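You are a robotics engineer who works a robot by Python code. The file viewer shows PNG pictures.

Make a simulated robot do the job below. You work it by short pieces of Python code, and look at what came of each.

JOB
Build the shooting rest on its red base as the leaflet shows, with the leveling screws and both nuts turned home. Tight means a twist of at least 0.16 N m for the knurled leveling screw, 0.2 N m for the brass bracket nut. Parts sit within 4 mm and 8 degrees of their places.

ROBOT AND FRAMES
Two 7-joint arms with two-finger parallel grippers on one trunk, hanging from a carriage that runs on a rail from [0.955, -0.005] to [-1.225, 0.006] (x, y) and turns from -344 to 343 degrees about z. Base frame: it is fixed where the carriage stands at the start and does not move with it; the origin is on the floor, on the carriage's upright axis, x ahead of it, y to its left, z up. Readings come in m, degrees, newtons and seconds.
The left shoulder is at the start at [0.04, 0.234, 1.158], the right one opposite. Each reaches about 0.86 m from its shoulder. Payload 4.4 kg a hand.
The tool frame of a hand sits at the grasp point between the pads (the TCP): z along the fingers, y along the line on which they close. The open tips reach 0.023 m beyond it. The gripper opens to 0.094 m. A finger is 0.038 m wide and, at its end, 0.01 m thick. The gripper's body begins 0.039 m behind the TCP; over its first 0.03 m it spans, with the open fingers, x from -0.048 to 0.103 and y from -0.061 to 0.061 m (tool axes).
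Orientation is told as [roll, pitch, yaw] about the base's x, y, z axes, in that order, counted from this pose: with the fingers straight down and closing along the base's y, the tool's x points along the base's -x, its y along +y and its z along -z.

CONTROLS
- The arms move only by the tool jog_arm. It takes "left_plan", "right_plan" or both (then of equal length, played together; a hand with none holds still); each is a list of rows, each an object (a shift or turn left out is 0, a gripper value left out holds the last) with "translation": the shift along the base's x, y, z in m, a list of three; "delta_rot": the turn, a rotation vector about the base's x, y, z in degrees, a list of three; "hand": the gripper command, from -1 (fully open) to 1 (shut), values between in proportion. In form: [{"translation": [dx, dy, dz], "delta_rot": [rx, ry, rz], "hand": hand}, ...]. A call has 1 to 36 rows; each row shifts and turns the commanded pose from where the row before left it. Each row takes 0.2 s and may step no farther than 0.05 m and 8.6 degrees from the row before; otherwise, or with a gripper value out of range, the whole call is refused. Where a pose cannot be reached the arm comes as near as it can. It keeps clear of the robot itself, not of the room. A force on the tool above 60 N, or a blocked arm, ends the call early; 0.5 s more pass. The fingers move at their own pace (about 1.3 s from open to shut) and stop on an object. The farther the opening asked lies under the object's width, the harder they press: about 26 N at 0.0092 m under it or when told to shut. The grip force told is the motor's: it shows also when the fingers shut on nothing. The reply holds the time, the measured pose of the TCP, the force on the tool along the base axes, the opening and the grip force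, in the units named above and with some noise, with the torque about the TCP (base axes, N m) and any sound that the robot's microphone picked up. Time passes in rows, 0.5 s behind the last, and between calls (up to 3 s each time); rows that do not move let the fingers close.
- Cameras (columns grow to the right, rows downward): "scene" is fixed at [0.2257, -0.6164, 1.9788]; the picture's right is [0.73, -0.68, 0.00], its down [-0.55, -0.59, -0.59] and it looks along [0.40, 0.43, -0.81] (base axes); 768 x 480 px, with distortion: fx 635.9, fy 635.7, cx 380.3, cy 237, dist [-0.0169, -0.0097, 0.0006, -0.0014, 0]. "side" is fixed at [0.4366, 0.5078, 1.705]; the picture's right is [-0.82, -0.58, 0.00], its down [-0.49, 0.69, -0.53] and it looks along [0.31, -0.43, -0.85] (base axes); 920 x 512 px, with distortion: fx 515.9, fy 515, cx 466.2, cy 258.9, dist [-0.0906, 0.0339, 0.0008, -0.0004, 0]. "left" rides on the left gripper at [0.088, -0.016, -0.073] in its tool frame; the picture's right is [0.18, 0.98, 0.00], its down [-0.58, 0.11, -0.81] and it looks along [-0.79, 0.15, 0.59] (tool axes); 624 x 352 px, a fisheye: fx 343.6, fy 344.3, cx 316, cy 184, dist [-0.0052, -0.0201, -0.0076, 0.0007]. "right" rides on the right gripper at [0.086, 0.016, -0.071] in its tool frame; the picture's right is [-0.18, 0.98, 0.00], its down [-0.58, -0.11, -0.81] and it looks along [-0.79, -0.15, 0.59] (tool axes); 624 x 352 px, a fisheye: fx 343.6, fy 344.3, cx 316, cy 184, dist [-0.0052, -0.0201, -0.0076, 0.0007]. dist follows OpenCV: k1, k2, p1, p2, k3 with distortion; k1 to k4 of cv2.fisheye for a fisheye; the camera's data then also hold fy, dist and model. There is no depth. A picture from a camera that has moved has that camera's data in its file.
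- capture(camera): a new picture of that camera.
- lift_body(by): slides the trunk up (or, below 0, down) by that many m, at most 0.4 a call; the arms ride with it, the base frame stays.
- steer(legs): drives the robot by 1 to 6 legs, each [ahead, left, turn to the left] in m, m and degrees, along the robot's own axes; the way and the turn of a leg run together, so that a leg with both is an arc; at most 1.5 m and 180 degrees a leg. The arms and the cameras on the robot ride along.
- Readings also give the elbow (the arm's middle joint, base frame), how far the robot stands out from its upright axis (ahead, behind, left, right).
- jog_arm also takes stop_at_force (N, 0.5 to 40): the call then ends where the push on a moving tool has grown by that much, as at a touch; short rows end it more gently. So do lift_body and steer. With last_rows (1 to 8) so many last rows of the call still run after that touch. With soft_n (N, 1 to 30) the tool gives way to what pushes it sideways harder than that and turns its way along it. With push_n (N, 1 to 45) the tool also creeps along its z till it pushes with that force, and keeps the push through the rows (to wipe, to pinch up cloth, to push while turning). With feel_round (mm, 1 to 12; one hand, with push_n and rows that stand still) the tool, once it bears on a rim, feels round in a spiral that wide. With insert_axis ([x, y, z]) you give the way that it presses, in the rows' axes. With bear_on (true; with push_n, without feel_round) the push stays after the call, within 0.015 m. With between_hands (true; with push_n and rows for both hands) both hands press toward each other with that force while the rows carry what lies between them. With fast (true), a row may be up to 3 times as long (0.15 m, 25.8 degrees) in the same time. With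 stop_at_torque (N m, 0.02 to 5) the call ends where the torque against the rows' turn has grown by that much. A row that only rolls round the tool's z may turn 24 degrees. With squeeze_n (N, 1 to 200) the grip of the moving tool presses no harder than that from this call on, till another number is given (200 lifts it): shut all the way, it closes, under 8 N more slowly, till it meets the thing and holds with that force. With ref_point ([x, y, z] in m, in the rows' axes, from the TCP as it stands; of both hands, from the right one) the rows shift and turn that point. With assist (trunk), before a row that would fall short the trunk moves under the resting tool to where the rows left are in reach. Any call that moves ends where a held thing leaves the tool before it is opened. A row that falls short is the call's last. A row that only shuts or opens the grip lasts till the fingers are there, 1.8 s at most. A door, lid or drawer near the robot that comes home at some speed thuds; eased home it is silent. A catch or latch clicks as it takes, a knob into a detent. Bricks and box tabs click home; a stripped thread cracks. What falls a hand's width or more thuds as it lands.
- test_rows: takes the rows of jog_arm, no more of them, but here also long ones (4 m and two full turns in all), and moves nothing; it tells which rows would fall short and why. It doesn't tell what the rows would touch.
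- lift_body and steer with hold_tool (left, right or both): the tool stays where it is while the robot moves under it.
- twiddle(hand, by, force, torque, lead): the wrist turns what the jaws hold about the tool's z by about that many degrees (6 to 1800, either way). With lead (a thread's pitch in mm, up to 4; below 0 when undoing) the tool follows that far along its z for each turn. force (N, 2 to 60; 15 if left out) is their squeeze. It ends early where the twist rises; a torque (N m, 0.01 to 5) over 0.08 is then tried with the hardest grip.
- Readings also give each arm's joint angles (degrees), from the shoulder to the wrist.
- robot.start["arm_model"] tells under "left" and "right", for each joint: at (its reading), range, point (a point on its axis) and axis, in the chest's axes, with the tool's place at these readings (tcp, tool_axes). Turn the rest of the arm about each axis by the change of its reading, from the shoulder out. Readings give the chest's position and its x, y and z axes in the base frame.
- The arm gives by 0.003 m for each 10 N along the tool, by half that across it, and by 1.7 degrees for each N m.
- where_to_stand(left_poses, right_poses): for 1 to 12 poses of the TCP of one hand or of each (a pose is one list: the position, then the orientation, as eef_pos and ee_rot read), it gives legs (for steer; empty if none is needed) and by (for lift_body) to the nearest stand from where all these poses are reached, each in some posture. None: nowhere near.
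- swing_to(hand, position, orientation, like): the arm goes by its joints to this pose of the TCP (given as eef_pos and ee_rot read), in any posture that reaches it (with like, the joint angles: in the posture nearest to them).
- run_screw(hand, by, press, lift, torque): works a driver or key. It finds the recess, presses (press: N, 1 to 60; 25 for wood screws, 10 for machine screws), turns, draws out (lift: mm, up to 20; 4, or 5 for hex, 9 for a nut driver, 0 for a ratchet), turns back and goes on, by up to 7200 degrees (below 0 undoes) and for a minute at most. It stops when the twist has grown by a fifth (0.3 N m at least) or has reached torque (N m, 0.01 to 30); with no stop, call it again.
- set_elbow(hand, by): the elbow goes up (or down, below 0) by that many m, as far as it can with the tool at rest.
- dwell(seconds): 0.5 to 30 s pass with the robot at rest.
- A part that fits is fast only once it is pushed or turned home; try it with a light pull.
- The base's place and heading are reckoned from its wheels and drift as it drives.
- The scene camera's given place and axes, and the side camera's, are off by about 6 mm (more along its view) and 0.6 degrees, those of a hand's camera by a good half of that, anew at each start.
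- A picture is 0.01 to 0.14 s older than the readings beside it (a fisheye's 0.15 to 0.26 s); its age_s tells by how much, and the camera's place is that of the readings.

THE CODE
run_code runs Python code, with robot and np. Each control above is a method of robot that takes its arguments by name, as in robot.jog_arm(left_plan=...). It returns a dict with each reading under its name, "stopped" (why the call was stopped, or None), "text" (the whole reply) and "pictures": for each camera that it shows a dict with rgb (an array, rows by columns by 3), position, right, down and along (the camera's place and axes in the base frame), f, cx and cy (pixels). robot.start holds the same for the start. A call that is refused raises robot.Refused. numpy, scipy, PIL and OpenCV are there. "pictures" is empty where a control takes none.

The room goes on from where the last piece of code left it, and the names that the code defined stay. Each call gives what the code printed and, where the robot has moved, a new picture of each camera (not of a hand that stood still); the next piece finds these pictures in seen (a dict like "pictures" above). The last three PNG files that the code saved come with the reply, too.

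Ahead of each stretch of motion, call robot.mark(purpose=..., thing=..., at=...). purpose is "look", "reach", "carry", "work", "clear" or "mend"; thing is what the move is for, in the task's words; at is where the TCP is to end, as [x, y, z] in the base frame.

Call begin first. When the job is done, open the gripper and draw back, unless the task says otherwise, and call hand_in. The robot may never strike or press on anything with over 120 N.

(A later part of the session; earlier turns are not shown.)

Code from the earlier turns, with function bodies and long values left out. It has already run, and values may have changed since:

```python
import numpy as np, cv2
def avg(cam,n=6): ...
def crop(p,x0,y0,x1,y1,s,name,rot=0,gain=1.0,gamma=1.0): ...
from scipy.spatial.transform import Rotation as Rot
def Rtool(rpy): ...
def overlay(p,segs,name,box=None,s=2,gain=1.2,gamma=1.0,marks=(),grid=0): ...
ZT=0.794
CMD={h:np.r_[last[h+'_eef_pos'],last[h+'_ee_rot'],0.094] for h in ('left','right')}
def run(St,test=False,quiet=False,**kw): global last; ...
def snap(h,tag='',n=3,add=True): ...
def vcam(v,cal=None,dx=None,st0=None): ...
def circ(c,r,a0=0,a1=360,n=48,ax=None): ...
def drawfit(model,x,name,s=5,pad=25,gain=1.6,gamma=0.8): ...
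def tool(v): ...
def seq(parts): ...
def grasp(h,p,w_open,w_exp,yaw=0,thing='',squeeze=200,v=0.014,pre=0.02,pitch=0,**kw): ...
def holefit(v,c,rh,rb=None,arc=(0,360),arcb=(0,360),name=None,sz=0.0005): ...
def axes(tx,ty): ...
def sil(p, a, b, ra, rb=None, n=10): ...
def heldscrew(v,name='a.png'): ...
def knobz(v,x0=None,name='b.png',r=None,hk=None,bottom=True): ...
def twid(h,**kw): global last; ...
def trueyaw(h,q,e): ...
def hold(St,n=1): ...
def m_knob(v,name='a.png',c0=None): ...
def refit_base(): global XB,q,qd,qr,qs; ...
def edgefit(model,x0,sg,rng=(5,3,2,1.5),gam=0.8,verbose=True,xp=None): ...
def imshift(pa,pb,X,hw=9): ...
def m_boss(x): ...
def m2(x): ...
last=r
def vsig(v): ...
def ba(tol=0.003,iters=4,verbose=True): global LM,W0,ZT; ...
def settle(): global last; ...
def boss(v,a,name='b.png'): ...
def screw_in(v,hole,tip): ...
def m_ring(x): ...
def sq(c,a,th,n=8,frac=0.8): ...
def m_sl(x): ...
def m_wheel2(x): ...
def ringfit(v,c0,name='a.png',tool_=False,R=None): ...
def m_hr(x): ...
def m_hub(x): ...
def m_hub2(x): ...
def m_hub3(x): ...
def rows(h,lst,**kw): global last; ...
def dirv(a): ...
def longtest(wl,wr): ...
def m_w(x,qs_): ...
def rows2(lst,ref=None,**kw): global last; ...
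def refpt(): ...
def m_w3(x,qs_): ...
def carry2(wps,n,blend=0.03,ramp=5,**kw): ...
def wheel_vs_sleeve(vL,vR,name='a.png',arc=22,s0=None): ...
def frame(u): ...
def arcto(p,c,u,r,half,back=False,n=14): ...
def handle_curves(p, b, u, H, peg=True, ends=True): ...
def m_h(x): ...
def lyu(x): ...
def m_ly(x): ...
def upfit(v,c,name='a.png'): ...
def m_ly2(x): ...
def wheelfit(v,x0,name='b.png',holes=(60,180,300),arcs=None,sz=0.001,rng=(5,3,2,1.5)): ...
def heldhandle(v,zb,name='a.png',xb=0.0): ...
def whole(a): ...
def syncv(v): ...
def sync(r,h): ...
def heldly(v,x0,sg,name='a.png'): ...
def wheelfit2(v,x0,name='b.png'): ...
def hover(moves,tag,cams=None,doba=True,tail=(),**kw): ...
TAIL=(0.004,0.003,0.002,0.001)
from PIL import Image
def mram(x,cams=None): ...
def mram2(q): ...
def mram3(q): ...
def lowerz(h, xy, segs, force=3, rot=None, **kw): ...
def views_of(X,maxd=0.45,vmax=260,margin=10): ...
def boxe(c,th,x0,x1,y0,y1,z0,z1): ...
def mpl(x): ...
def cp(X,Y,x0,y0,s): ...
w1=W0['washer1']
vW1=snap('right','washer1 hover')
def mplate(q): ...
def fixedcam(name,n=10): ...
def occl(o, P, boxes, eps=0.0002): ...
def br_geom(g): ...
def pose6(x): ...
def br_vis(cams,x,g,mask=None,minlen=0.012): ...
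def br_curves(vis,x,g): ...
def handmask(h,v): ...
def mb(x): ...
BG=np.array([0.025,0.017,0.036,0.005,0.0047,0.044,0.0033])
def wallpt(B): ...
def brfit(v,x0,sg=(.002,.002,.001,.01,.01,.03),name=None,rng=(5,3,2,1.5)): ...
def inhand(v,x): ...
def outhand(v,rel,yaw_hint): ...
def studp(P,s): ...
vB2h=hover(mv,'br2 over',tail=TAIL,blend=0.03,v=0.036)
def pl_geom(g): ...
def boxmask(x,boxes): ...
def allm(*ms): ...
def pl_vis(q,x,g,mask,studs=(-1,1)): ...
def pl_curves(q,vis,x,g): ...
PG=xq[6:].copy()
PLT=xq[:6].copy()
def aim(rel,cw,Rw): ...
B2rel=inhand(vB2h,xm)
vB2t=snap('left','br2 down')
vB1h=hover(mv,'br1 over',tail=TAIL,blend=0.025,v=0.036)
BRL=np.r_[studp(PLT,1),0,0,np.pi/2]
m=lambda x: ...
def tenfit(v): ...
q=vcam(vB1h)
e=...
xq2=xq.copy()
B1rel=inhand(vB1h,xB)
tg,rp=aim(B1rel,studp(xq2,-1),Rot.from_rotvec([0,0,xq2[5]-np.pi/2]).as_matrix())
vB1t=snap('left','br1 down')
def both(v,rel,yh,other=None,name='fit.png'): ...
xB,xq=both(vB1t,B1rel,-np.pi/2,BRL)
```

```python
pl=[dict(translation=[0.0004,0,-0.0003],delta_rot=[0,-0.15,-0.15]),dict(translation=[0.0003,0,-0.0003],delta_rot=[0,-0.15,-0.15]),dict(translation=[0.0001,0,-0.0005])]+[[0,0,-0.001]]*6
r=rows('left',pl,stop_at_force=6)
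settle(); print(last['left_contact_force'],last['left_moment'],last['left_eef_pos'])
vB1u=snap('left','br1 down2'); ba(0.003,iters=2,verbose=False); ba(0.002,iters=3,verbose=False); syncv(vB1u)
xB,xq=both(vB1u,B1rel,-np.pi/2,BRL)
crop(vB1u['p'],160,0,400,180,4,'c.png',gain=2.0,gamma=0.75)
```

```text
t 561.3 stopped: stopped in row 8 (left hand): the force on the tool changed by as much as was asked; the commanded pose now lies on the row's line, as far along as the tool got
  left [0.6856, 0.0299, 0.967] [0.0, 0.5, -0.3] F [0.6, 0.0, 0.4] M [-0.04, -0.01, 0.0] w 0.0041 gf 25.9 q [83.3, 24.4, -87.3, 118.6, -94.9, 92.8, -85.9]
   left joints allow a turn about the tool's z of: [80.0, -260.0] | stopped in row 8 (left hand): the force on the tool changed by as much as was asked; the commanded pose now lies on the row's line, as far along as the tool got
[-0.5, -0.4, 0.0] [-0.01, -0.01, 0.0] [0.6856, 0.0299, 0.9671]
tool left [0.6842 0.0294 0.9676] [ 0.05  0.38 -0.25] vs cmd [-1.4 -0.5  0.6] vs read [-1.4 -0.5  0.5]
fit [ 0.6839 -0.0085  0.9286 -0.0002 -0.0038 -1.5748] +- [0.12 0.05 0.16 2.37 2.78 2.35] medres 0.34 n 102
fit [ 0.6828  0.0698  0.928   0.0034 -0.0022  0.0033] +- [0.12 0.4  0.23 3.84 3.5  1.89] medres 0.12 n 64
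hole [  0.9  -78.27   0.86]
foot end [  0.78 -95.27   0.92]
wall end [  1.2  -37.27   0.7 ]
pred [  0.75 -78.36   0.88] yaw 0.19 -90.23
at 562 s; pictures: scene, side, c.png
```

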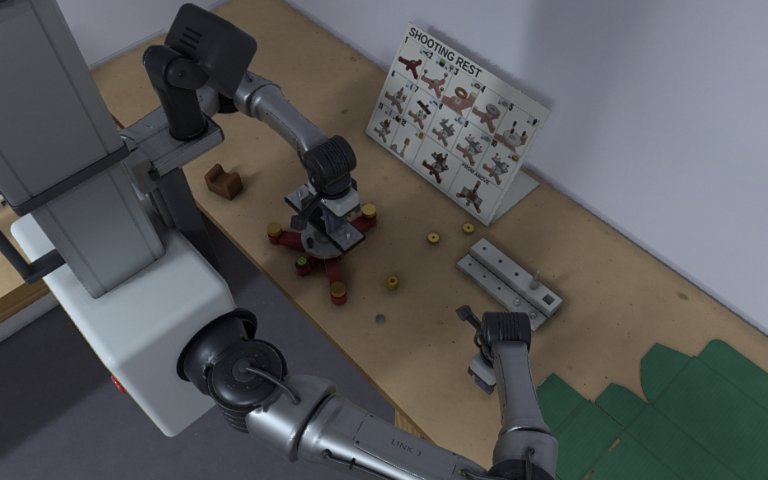

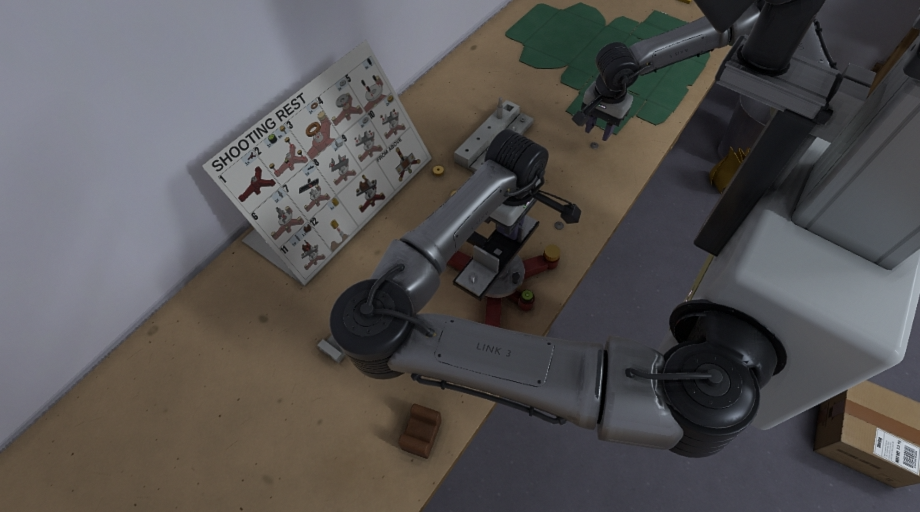

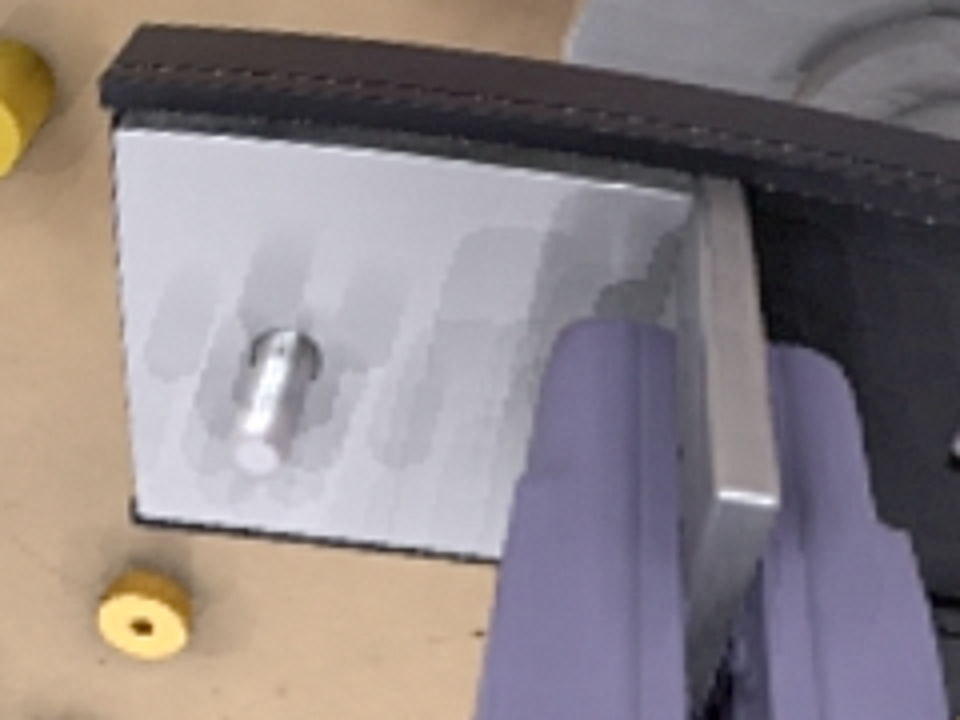

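```python
def washm(q,far=True):
    def m(x):
        cx,cy,cz,ro,ri,th=x; c=np.array([cx,cy,cz]); u=np.array([0,0,1.])
        return [(q,circ(c,ro,n=48)),arcto(q,c,u,ri,180,n=24),arcto(q,c-th*u,u,ro,55)]
    return m
vW1b=snap('right','washer1 hover b',n=8,add=False); vW1['p']['rgb']=vW1b['p']['rgb']
q=vcam(vW1)
xw=edgefit(washm(q),[w1[0],w1[1],ZT+0.002,0.0105,0.0033,0.002],[.002,.002,.0003,.001,.001,.001],rng=(4,3,2,1.2))
drawfit(washm(q),xw,'fit.png',s=14,pad=8)
crop(vW1['p'],290,38,352,95,14,'c.png',gain=1.6,gamma=0.8)
BAG=np.array([0.6225,0.3858]); 
mvL={'left':[dict(z=1.025,w=0.03),dict(p=[0.675,0.20,1.02],yaw=40),dict(p=[BAG[0],BAG[1],0.935],yaw=107,w=0.068,roll=0,pitch=0),dict(z=0.905)]}
StL=seq([('grip','left',0.02),(mvL,dict(blend=0.025))]); run(StL,test=True)
```

```text
fit [ 0.6991 -0.3917  0.8012  0.0099  0.0033  0.0001] +- [0.06 0.21 0.3  0.05 0.08 0.18] medres 0.15 n 86
18 rows every row is in reach
at 562 s; pictures: scene, side, fit.png, c.png
```

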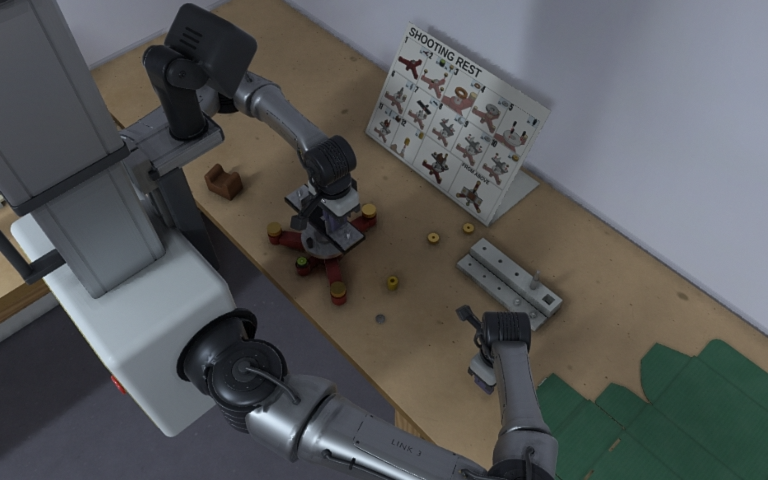

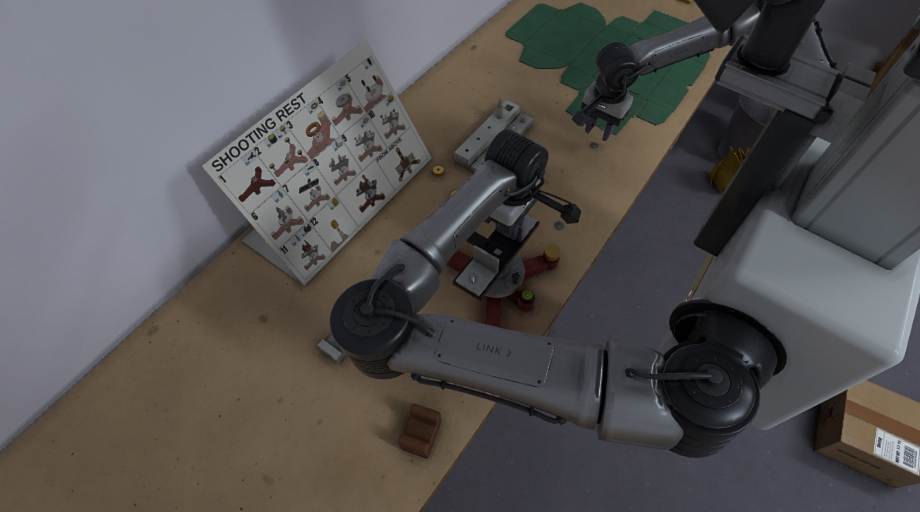

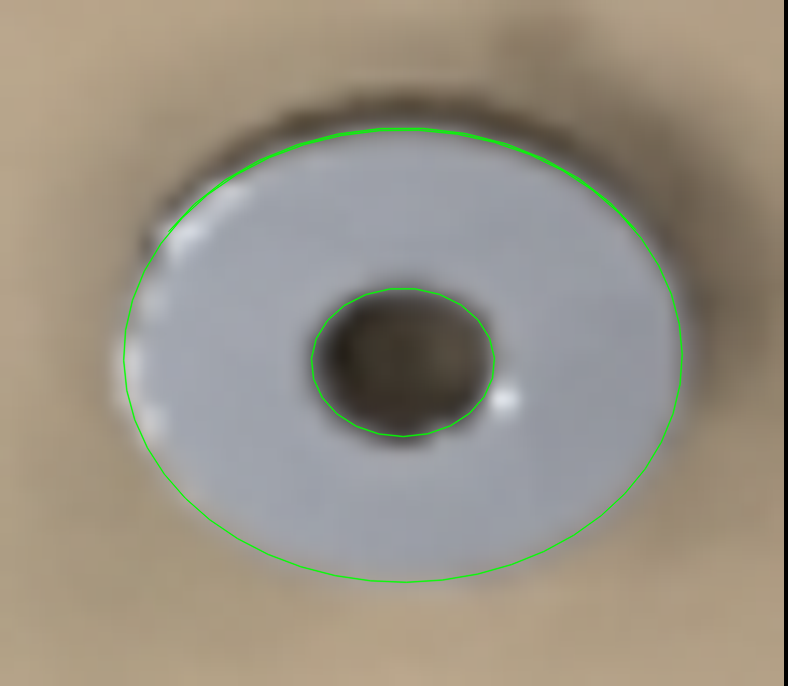

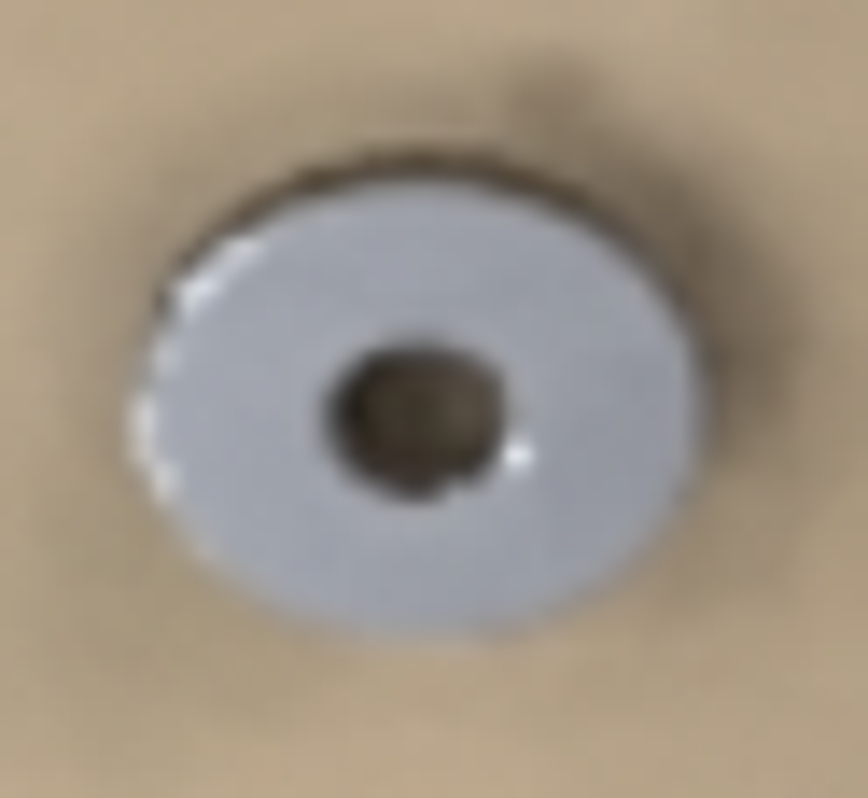

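```python
robot.mark(purpose='clear',thing='bracket',at=[float(BAG[0]),float(BAG[1]),0.905])
r=run(StL)
robot.mark(purpose='reach',thing='washer',at=[0.6991,-0.3915,0.8225])
r=lowerz('right',[0.6991,-0.3915],[(0.829,0.006),(0.819,0.001)],force=2,rot=[0,0,-90])
if r['stopped']:
    r=rows('right',[dict(translation=[0,0,0.0003],hand=-1+2*(1-0.034/0.094)),dict(hand=1.0)],squeeze_n=12); CMD['right'][6]=0
settle(); vWg=snap('right','washer1 grip'); vBag=snap('left','bag hover'); ba(0.003,iters=2,verbose=False); ba(0.002,iters=3,verbose=False); syncv(vWg); syncv(vBag)
crop(vWg['p'],230,60,400,190,6,'c.png',gain=1.8,gamma=0.8)
```

```text
t 566.3 stopped: None
  left [0.6223, 0.3855, 0.9038] [0.2, 0.1, 107.3] F [-0.3, 0.6, -0.7] M [0.03, 0.0, -0.01] w 0.0683 gf 0.0 q [71.5, 85.4, -88.4, 131.9, -102.2, 78.6, -24.6]
   left joints allow a turn about the tool's z of: [140.0, -190.0]
   err left [-0.2 -0.3 -1.2]
t 570.2 stopped: stopped in row 16 (right hand): the force on the tool changed by as much as was asked; the commanded pose now lies on the row's line, as far along as the tool got
  right [0.6997, -0.3918, 0.8222] [-0.1, -0.1, -89.8] F [0.8, 0.3, 0.5] M [0.0, 0.02, -0.02] w 0.0338 gf 0.0 q [84.9, 70.3, -113.3, 113.1, -103.6, 65.1, -44.4]
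   right joints allow a turn about the tool's z of: [210.0, -130.0] | stopped in row 16 (right hand): the force on the tool changed by as much as was asked; the commanded pose now lies on the row's line, as far along as the tool got
   err right [ 0.6 -0.3  3.2]
   synced right
t 571.6 stopped: None
  right [0.6978, -0.3923, 0.8225] [-0.1, -0.1, -89.8] F [-0.1, 0.4, -0.3] M [-0.01, 0.02, 0.02] w 0.0189 gf 10.2 q [84.9, 70.5, -113.3, 113.2, -103.6, 65.1, -44.4]
   right joints allow a turn about the tool's z of: [210.0, -130.0]
tool right [ 0.6986 -0.3922  0.8222] [ -0.01  -0.08 -89.82] vs cmd [ 0.8  0.1 -0.3] vs read [ 0.8  0.1 -0.3]
tool left [0.6235 0.3855 0.9039] [  0.23   0.09 107.24] vs cmd [ 1.  -0.3 -1.1] vs read [ 1.2  0.3 -0.3]
at 572 s; pictures: scene, right, left, side, c.png
```

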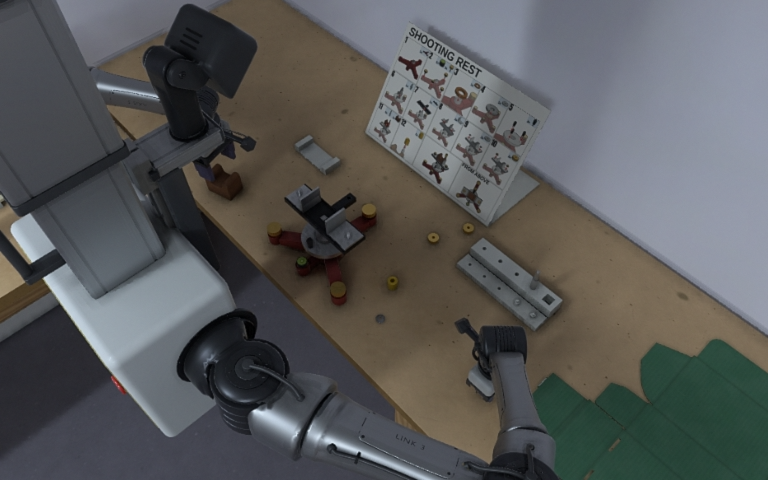

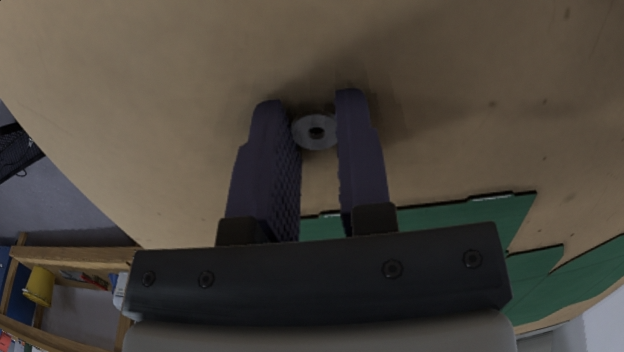

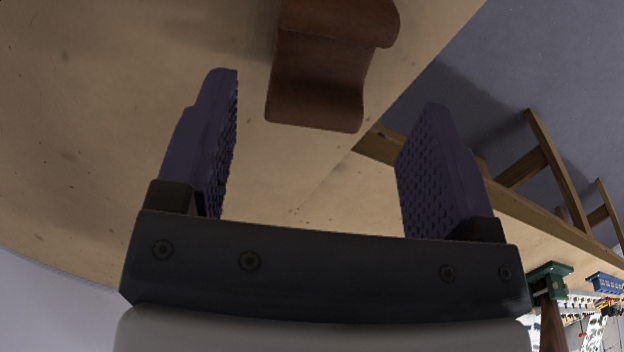

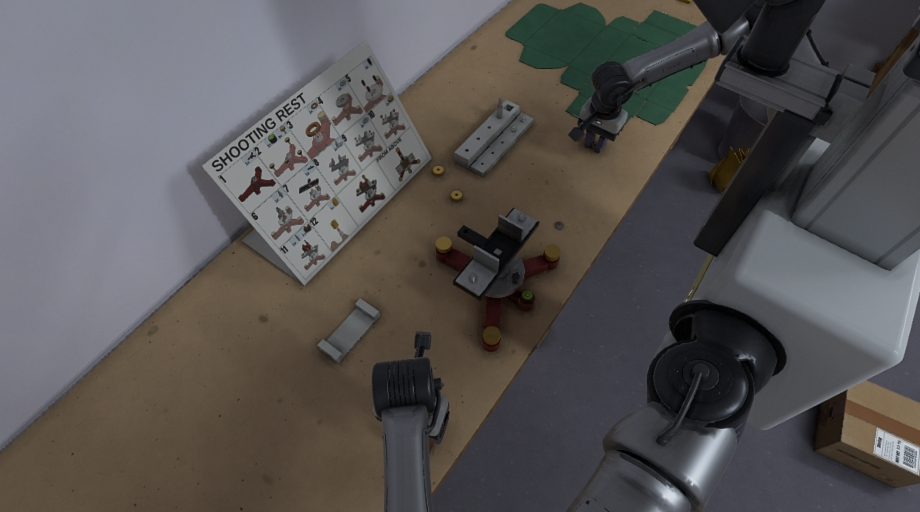

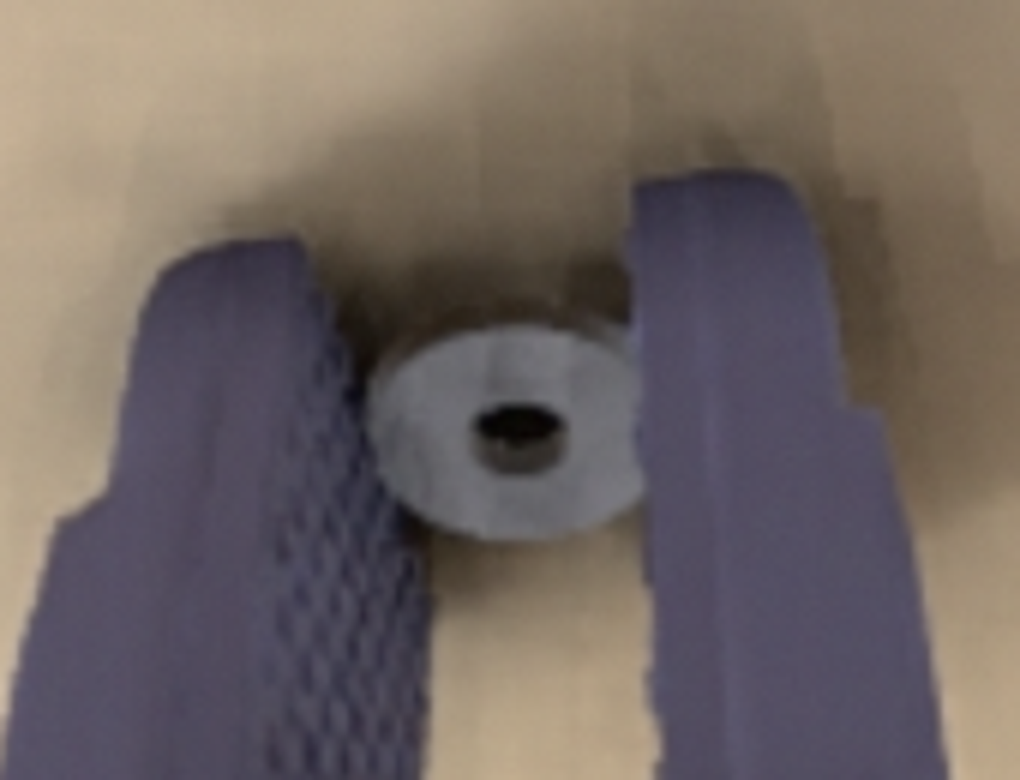

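```python
def washfit(v,c0,sg=(.002,.002,.0004,.01,.01),name=None,rng=(4,3,2,1.2)):
    q=vcam(v); t,Rt=tool(v); mk=handmask(v['cam'],v)
    a=np.radians(np.arange(0,360,7.5)); ring=np.stack([np.cos(a),np.sin(a),0*a],1)@Rt.T; ring[:,2]=0
    ok=np.abs(np.sin(a))<0.8
    idx=[i for i in np.split(np.arange(len(a)),np.where(np.diff(ok))[0]+1) if ok[i[0]] and len(i)>3]
    def m(x):
        A=axes(x[3],x[4]); c=x[:3]
        return [(q,c+0.01*ring[i]@A.T) for i in idx]+[(q,c+0.0034*ring[::2]@A.T)]
    x=edgefit(m,np.r_[c0,0,0],list(sg),rng=rng)
    if name: drawfit(m,x,name,s=10,pad=12)
    return x
xw=washfit(vWg,[0.6986,-0.3917,ZT+0.0025],name='a.png')
t,Rt=tool(vWg); Wrel=Rt.T@(xw[:3]-t); print(Wrel)
STR=np.array([0.6831,-0.008]); STL=np.array([0.683,0.148]); ZF=0.928+0.0047
tg=STR-(Rtool([0,0,-90])@Wrel)[:2]
robot.mark(purpose='carry',thing='washer',at=[float(tg[0]),float(tg[1]),ZF+0.0235])
mv={'right':[dict(z=0.87),dict(p=[0.69,-0.16,1.0]),dict(p=[tg[0],tg[1],1.008],yaw=-90,roll=0,pitch=0),dict(z=0.989)]}
vWh=hover(mv,'washer1 over',tail=TAIL,blend=0.025,v=0.036)
crop(vWh['p'],200,0,440,200,5,'c.png',gain=1.8,gamma=0.8)
```

```text
fit [ 0.6985 -0.3918  0.8016  0.0029  0.0021] +- [0.09 0.35 0.35 6.59 7.93] medres 0.19 n 53
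[ 0.00048965 -0.00007972  0.02060455]
t 576.3 stopped: None
  right [0.6845, -0.0084, 0.9803] [0.2, 0.1, -90.3] F [0.0, -0.9, 0.2] M [-0.01, -0.03, -0.03] w 0.0189 gf 10.2 q [96.7, 19.2, -99.3, 116.3, -87.7, 80.7, 6.3]
   right joints allow a turn about the tool's z of: [200.0, -170.0]
   err right [1.3 0.1 1.3]
view 60 [-0.4 -0.4  0.1] tool right [ 0.6846 -0.0087  0.9791] [  0.16   0.17 -90.3 ] vs cmd [ 1.4 -0.2  0.1] vs read [-0.  -0.3 -1.2]
at 577 s; pictures: scene, right, side, a.png, c.png
```

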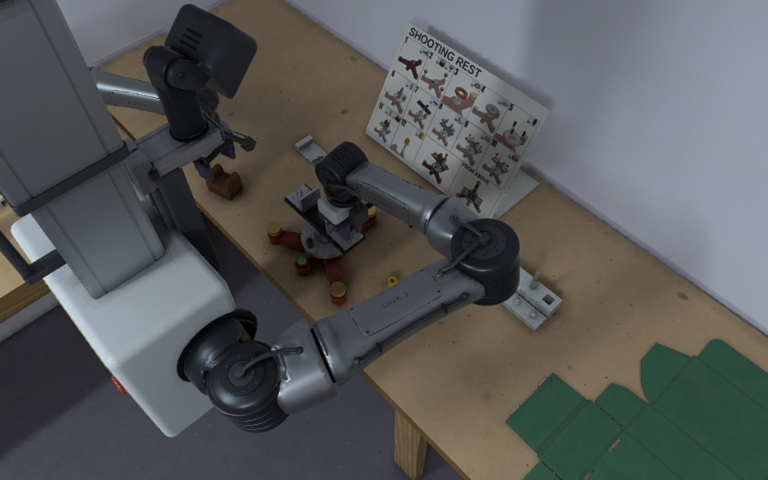

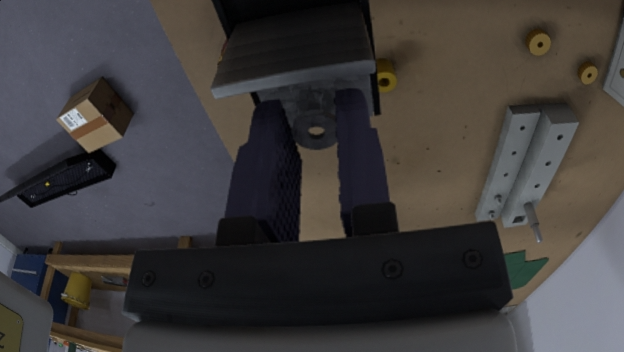

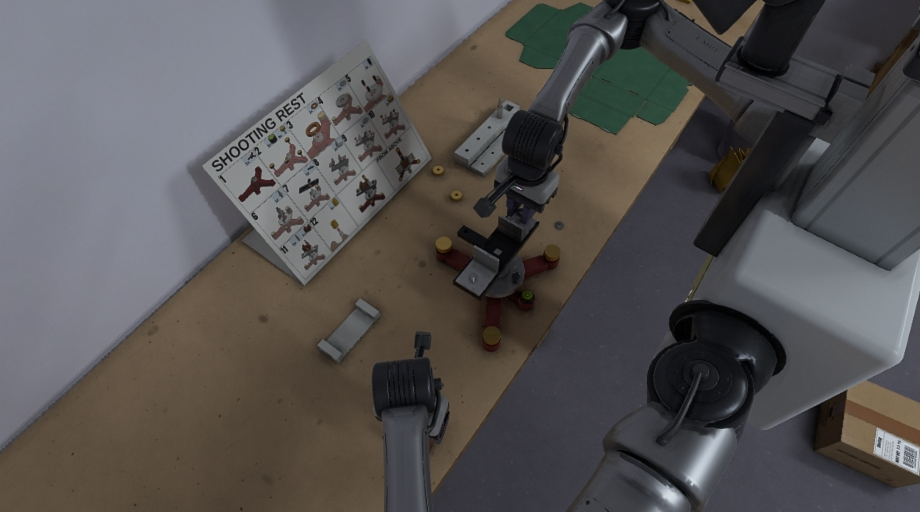

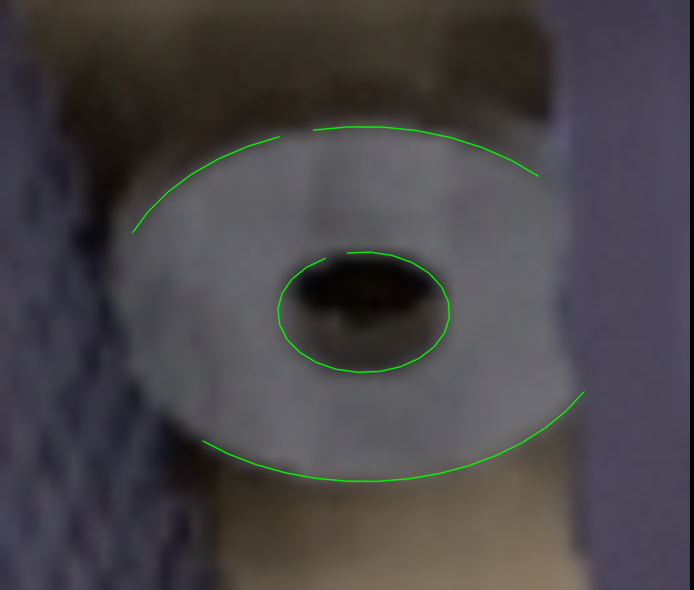

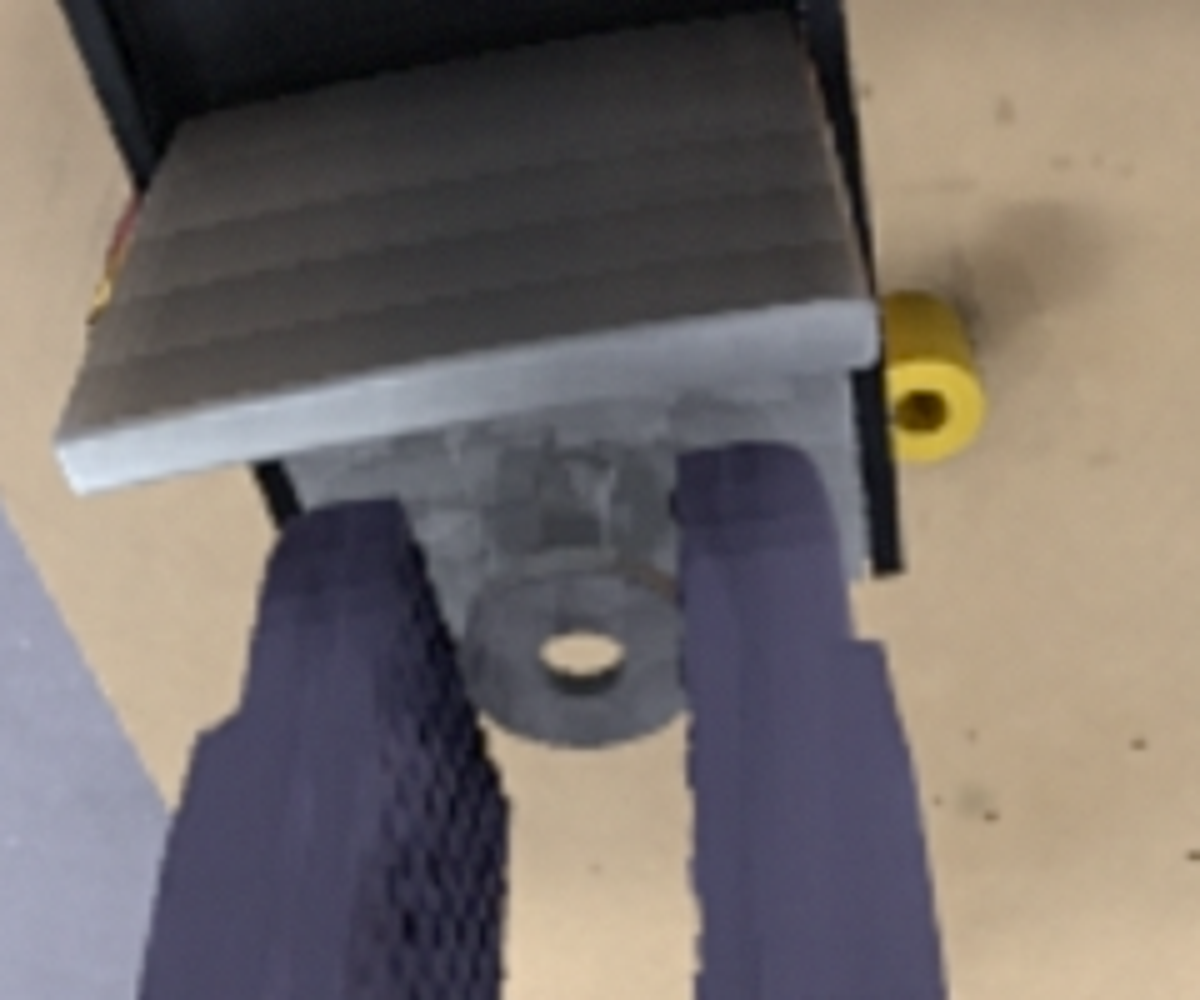

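```python
vWh['p']['rgb']=avg('right',10)['rgb']
q=vcam(vWh); t,Rt=tool(vWh); wc=t+Rt@Wrel
xw=washfit(vWh,wc,sg=(.001,.001,.0003,.01,.01),rng=(2,1.5,1.2)); print('pred',wc.round(4))
BRR=np.r_[STR,0.928,0,0,-np.pi/2]
vis=[e for e in br_vis([q],BRR,BG,handmask('right',vWh)) if e[1]>=0]
hw=PG[0]
def m(x):
    o=br_curves(vis,x[:6],BG)
    o.append((q,np.linspace([x[6]+hw,x[7]-0.095,0.928+PG[3]],[x[6]+hw,x[7]-0.07,0.928+PG[3]],12)))
    o.append((q,np.linspace([x[6]+hw,x[7]-0.045,0.928+PG[3]],[x[6]+hw,x[7]-0.035,0.928+PG[3]],8)))
    o.append((q,np.linspace([x[6]-hw,x[7]-0.05,0.928+PG[3]],[x[6]-hw,x[7]-0.035,0.928+PG[3]],8)))
    o.append((q,np.linspace([x[6]+hw-0.0028,x[7]-PG[1],0.928+PG[3]],[x[6]+hw-0.0005,x[7]-PG[1],0.928+PG[3]],5)))
    return o
xs=edgefit(m,np.r_[BRR,0.683,0.07],[.002,.002,.0003,.005,.005,.01,.002,.002],rng=(3,2,1.5))
drawfit(m,xs,'fit.png',s=6,pad=10,gain=2.2)
st=np.array([xs[6],xs[7]-0.078])
segs=[circ([st[0],st[1],ZF],0.003),circ([st[0],st[1],0.948],0.003),circ([xs[0],xs[1],ZF],0.0035),circ(xw[:3],0.01)]
a=overlay(q,segs,None,box=(290,75,345,155),s=12,gain=2.6,gamma=0.9); b=overlay(q,[],None,box=(290,75,345,155),s=12,gain=2.6,gamma=0.9)
Image.fromarray(np.hstack([a,b])).save('ov.png'); print(st)
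```

```text
fit [ 0.6845 -0.0079  0.9585  0.0027 -0.0009] +- [0.1  0.28 0.27 7.32 8.67] medres 0.34 n 51
pred [ 0.6845 -0.0081  0.9585]
fit [ 0.6835 -0.0083  0.9283  0.0096  0.0039 -1.5848  0.6835  0.07  ] +- [0.2  0.17 0.21 3.11 3.47 3.91 0.05 0.23] medres 0.26 n 80
[ 0.68346274 -0.00799371]
at 577 s; pictures: fit.png, ov.png
```

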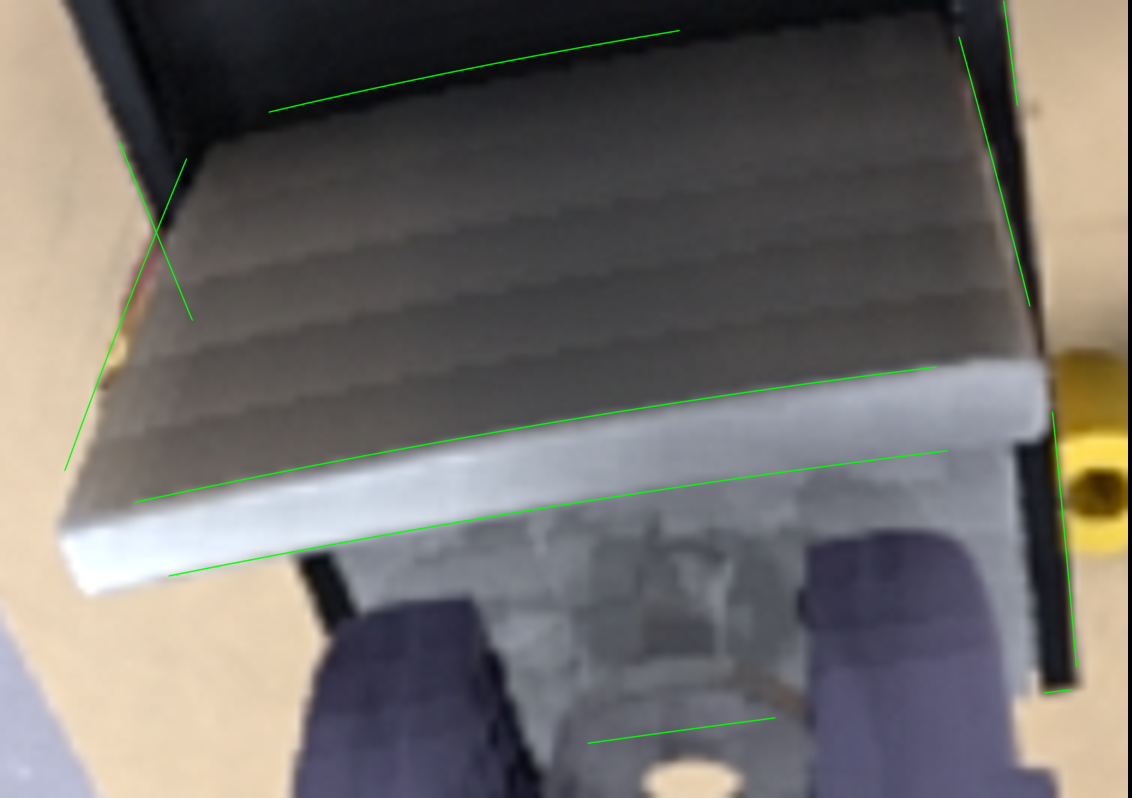

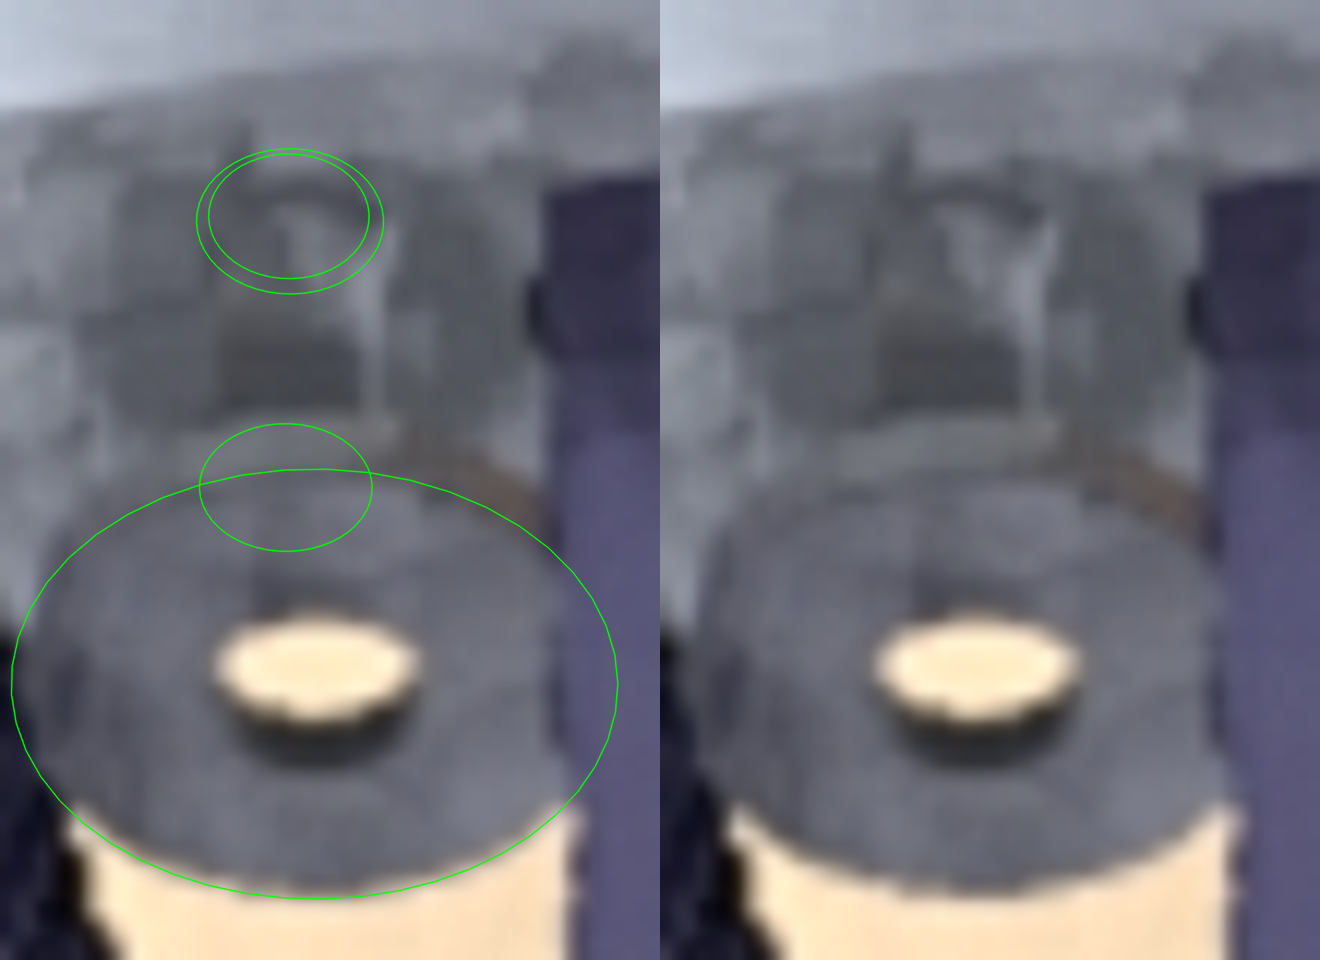

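```python
qa=vcam(vB1u); qb=vcam(vB1t)
def studm(q,top=True):
    def m(x):
        b=np.array([x[0],x[1],ZF]); u=np.array([0,0,1.]); 
        o=sil(q,b+0.003*u,b+0.012*u,x[3])
        if top: o.append(arcto(q,np.array([x[0],x[1],x[2]]),u,x[4],180,n=20))
        return o
    return m
a=overlay(qa,[circ([0.683,-0.008,ZF],0.003),circ([0.683,-0.008,0.948],0.003)],None,box=(205,70,255,130),s=12,gain=1.8,gamma=0.9)
b=overlay(qa,[],None,box=(205,70,255,130),s=12,gain=1.8,gamma=0.9)
Image.fromarray(np.hstack([a,b])).save('ov.png')
segs=[np.array([e[0],e[1]])@pose6(BRR)[1].T+BRR[:3] for e in br_geom(BG)[0]]; segs=[np.linspace(s[0],s[1],12) for s in segs]
segs+=boxe([0.683,0.07],0,-PG[0],PG[0],-PG[1],PG[1],0.928+PG[3],0.928+PG[3])
overlay(q,segs,'ov2.png',box=(200,0,400,130),s=7,gain=2.6,gamma=0.8)
cS=fixedcam('scene'); cD=fixedcam('side')
```

```text
at 577 s; pictures: ov.png, ov2.png
```

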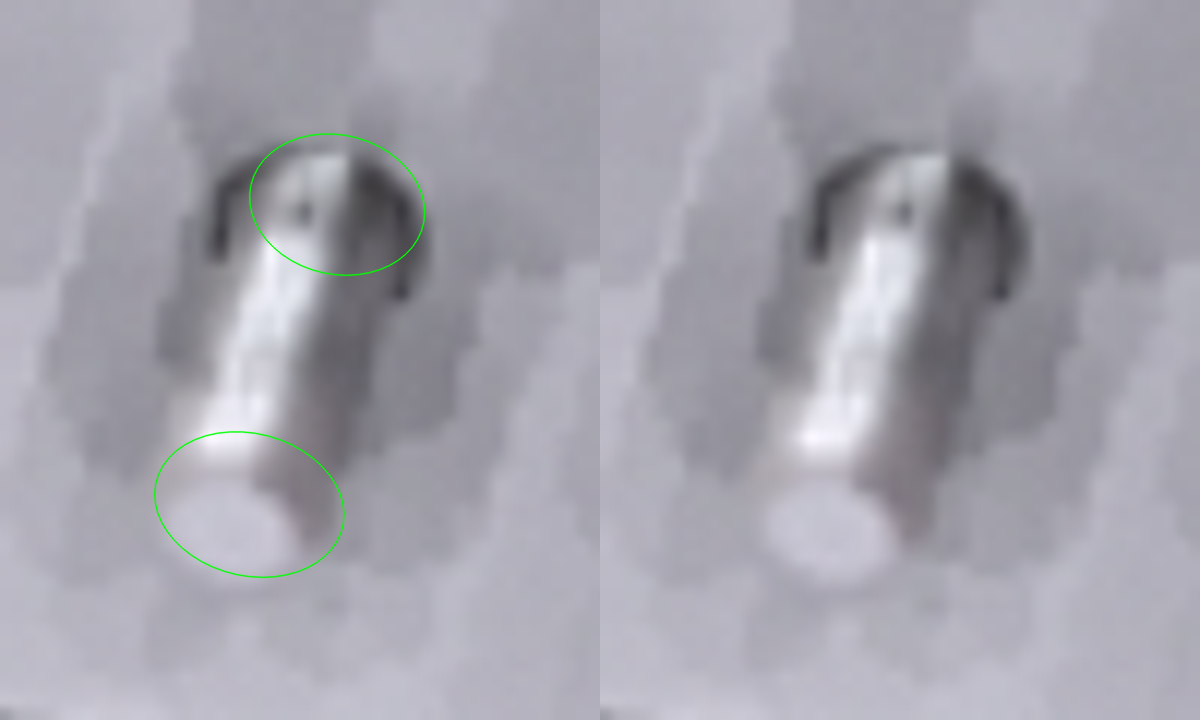

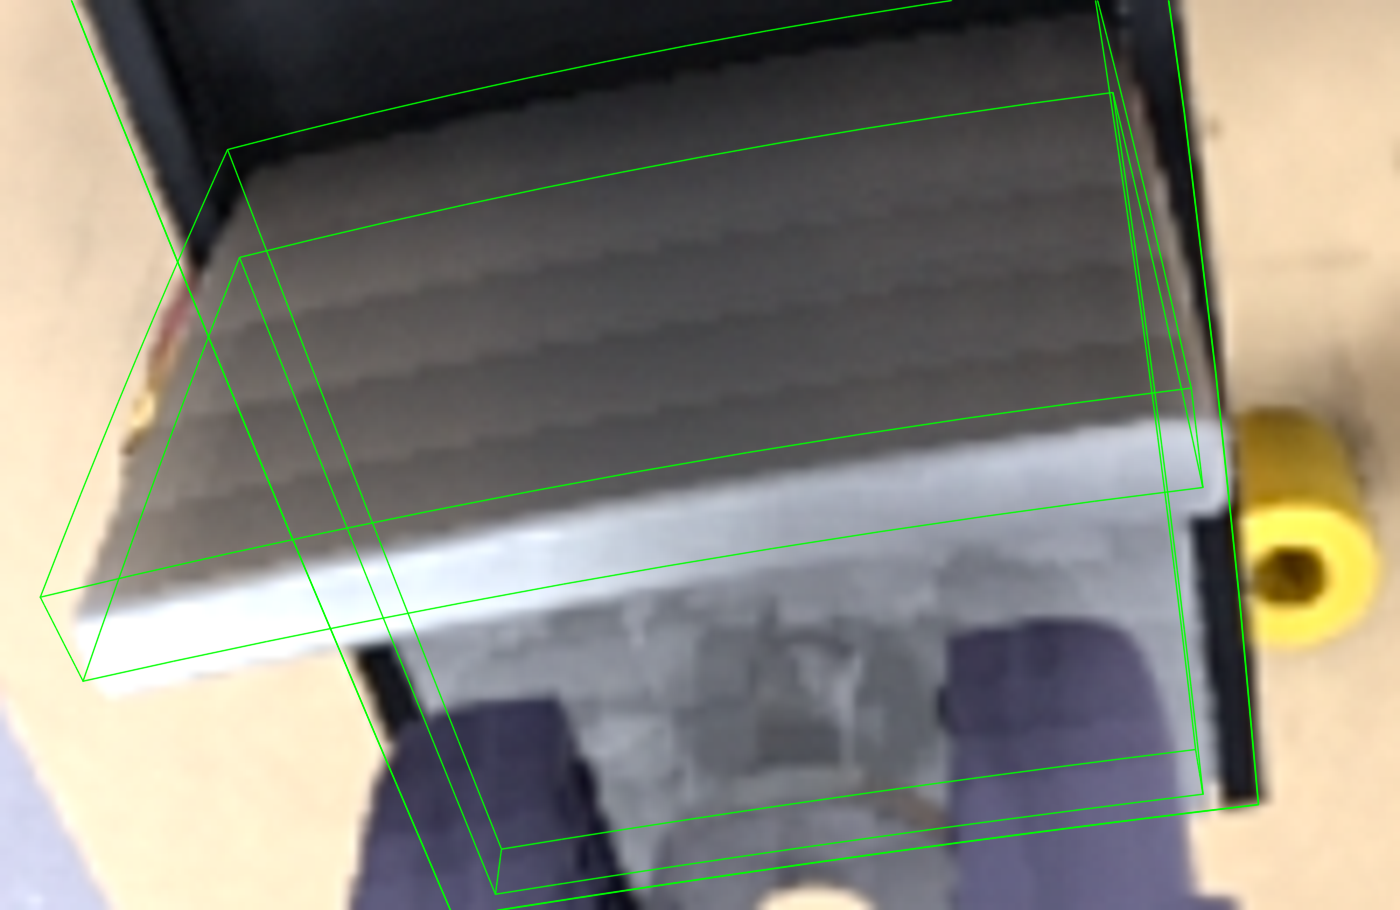

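```python
r=lowerz('right',CMD['right'][:2]+[-0.0007,-0.0008],[(0.9735,0.0012),(0.967,0.001),(0.959,0.002),(0.953,0.001)],force=2.5,rot=[0,0,-90.1])
settle(); print(last['right_contact_force'],last['right_eef_pos'])
vWd=snap('right','washer1 down'); ba(0.003,iters=2,verbose=False); ba(0.002,iters=3,verbose=False); syncv(vWd)
crop(vWd['p'],240,60,400,190,7,'c.png',gain=2.4,gamma=0.8)
```

```text
t 581.9 stopped: stopped in row 22 (right hand): the force on the tool changed by as much as was asked; the commanded pose now lies on the row's line, as far along as the tool got
  right [0.684, -0.0091, 0.9577] [-0.1, -0.2, -89.7] F [-0.3, -0.3, 0.3] M [-0.02, 0.02, -0.03] w 0.018 gf 11.1 q [94.6, 18.8, -100.9, 115.9, -90.1, 79.8, 6.0]
   right joints allow a turn about the tool's z of: [160.0, -170.0] | stopped in row 22 (right hand): the force on the tool changed by as much as was asked; the commanded pose now lies on the row's line, as far along as the tool got
   err right [0.1 0.4 4.7]
   synced right
[0.2, 0.6, 0.7] [0.684, -0.0091, 0.9577]
tool right [ 0.6835 -0.0087  0.956 ] [ -0.12  -0.35 -89.76] vs cmd [-0.5  0.4 -1.7] vs read [-0.5  0.4 -1.7]
at 582 s; pictures: scene, right, side, c.png
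```

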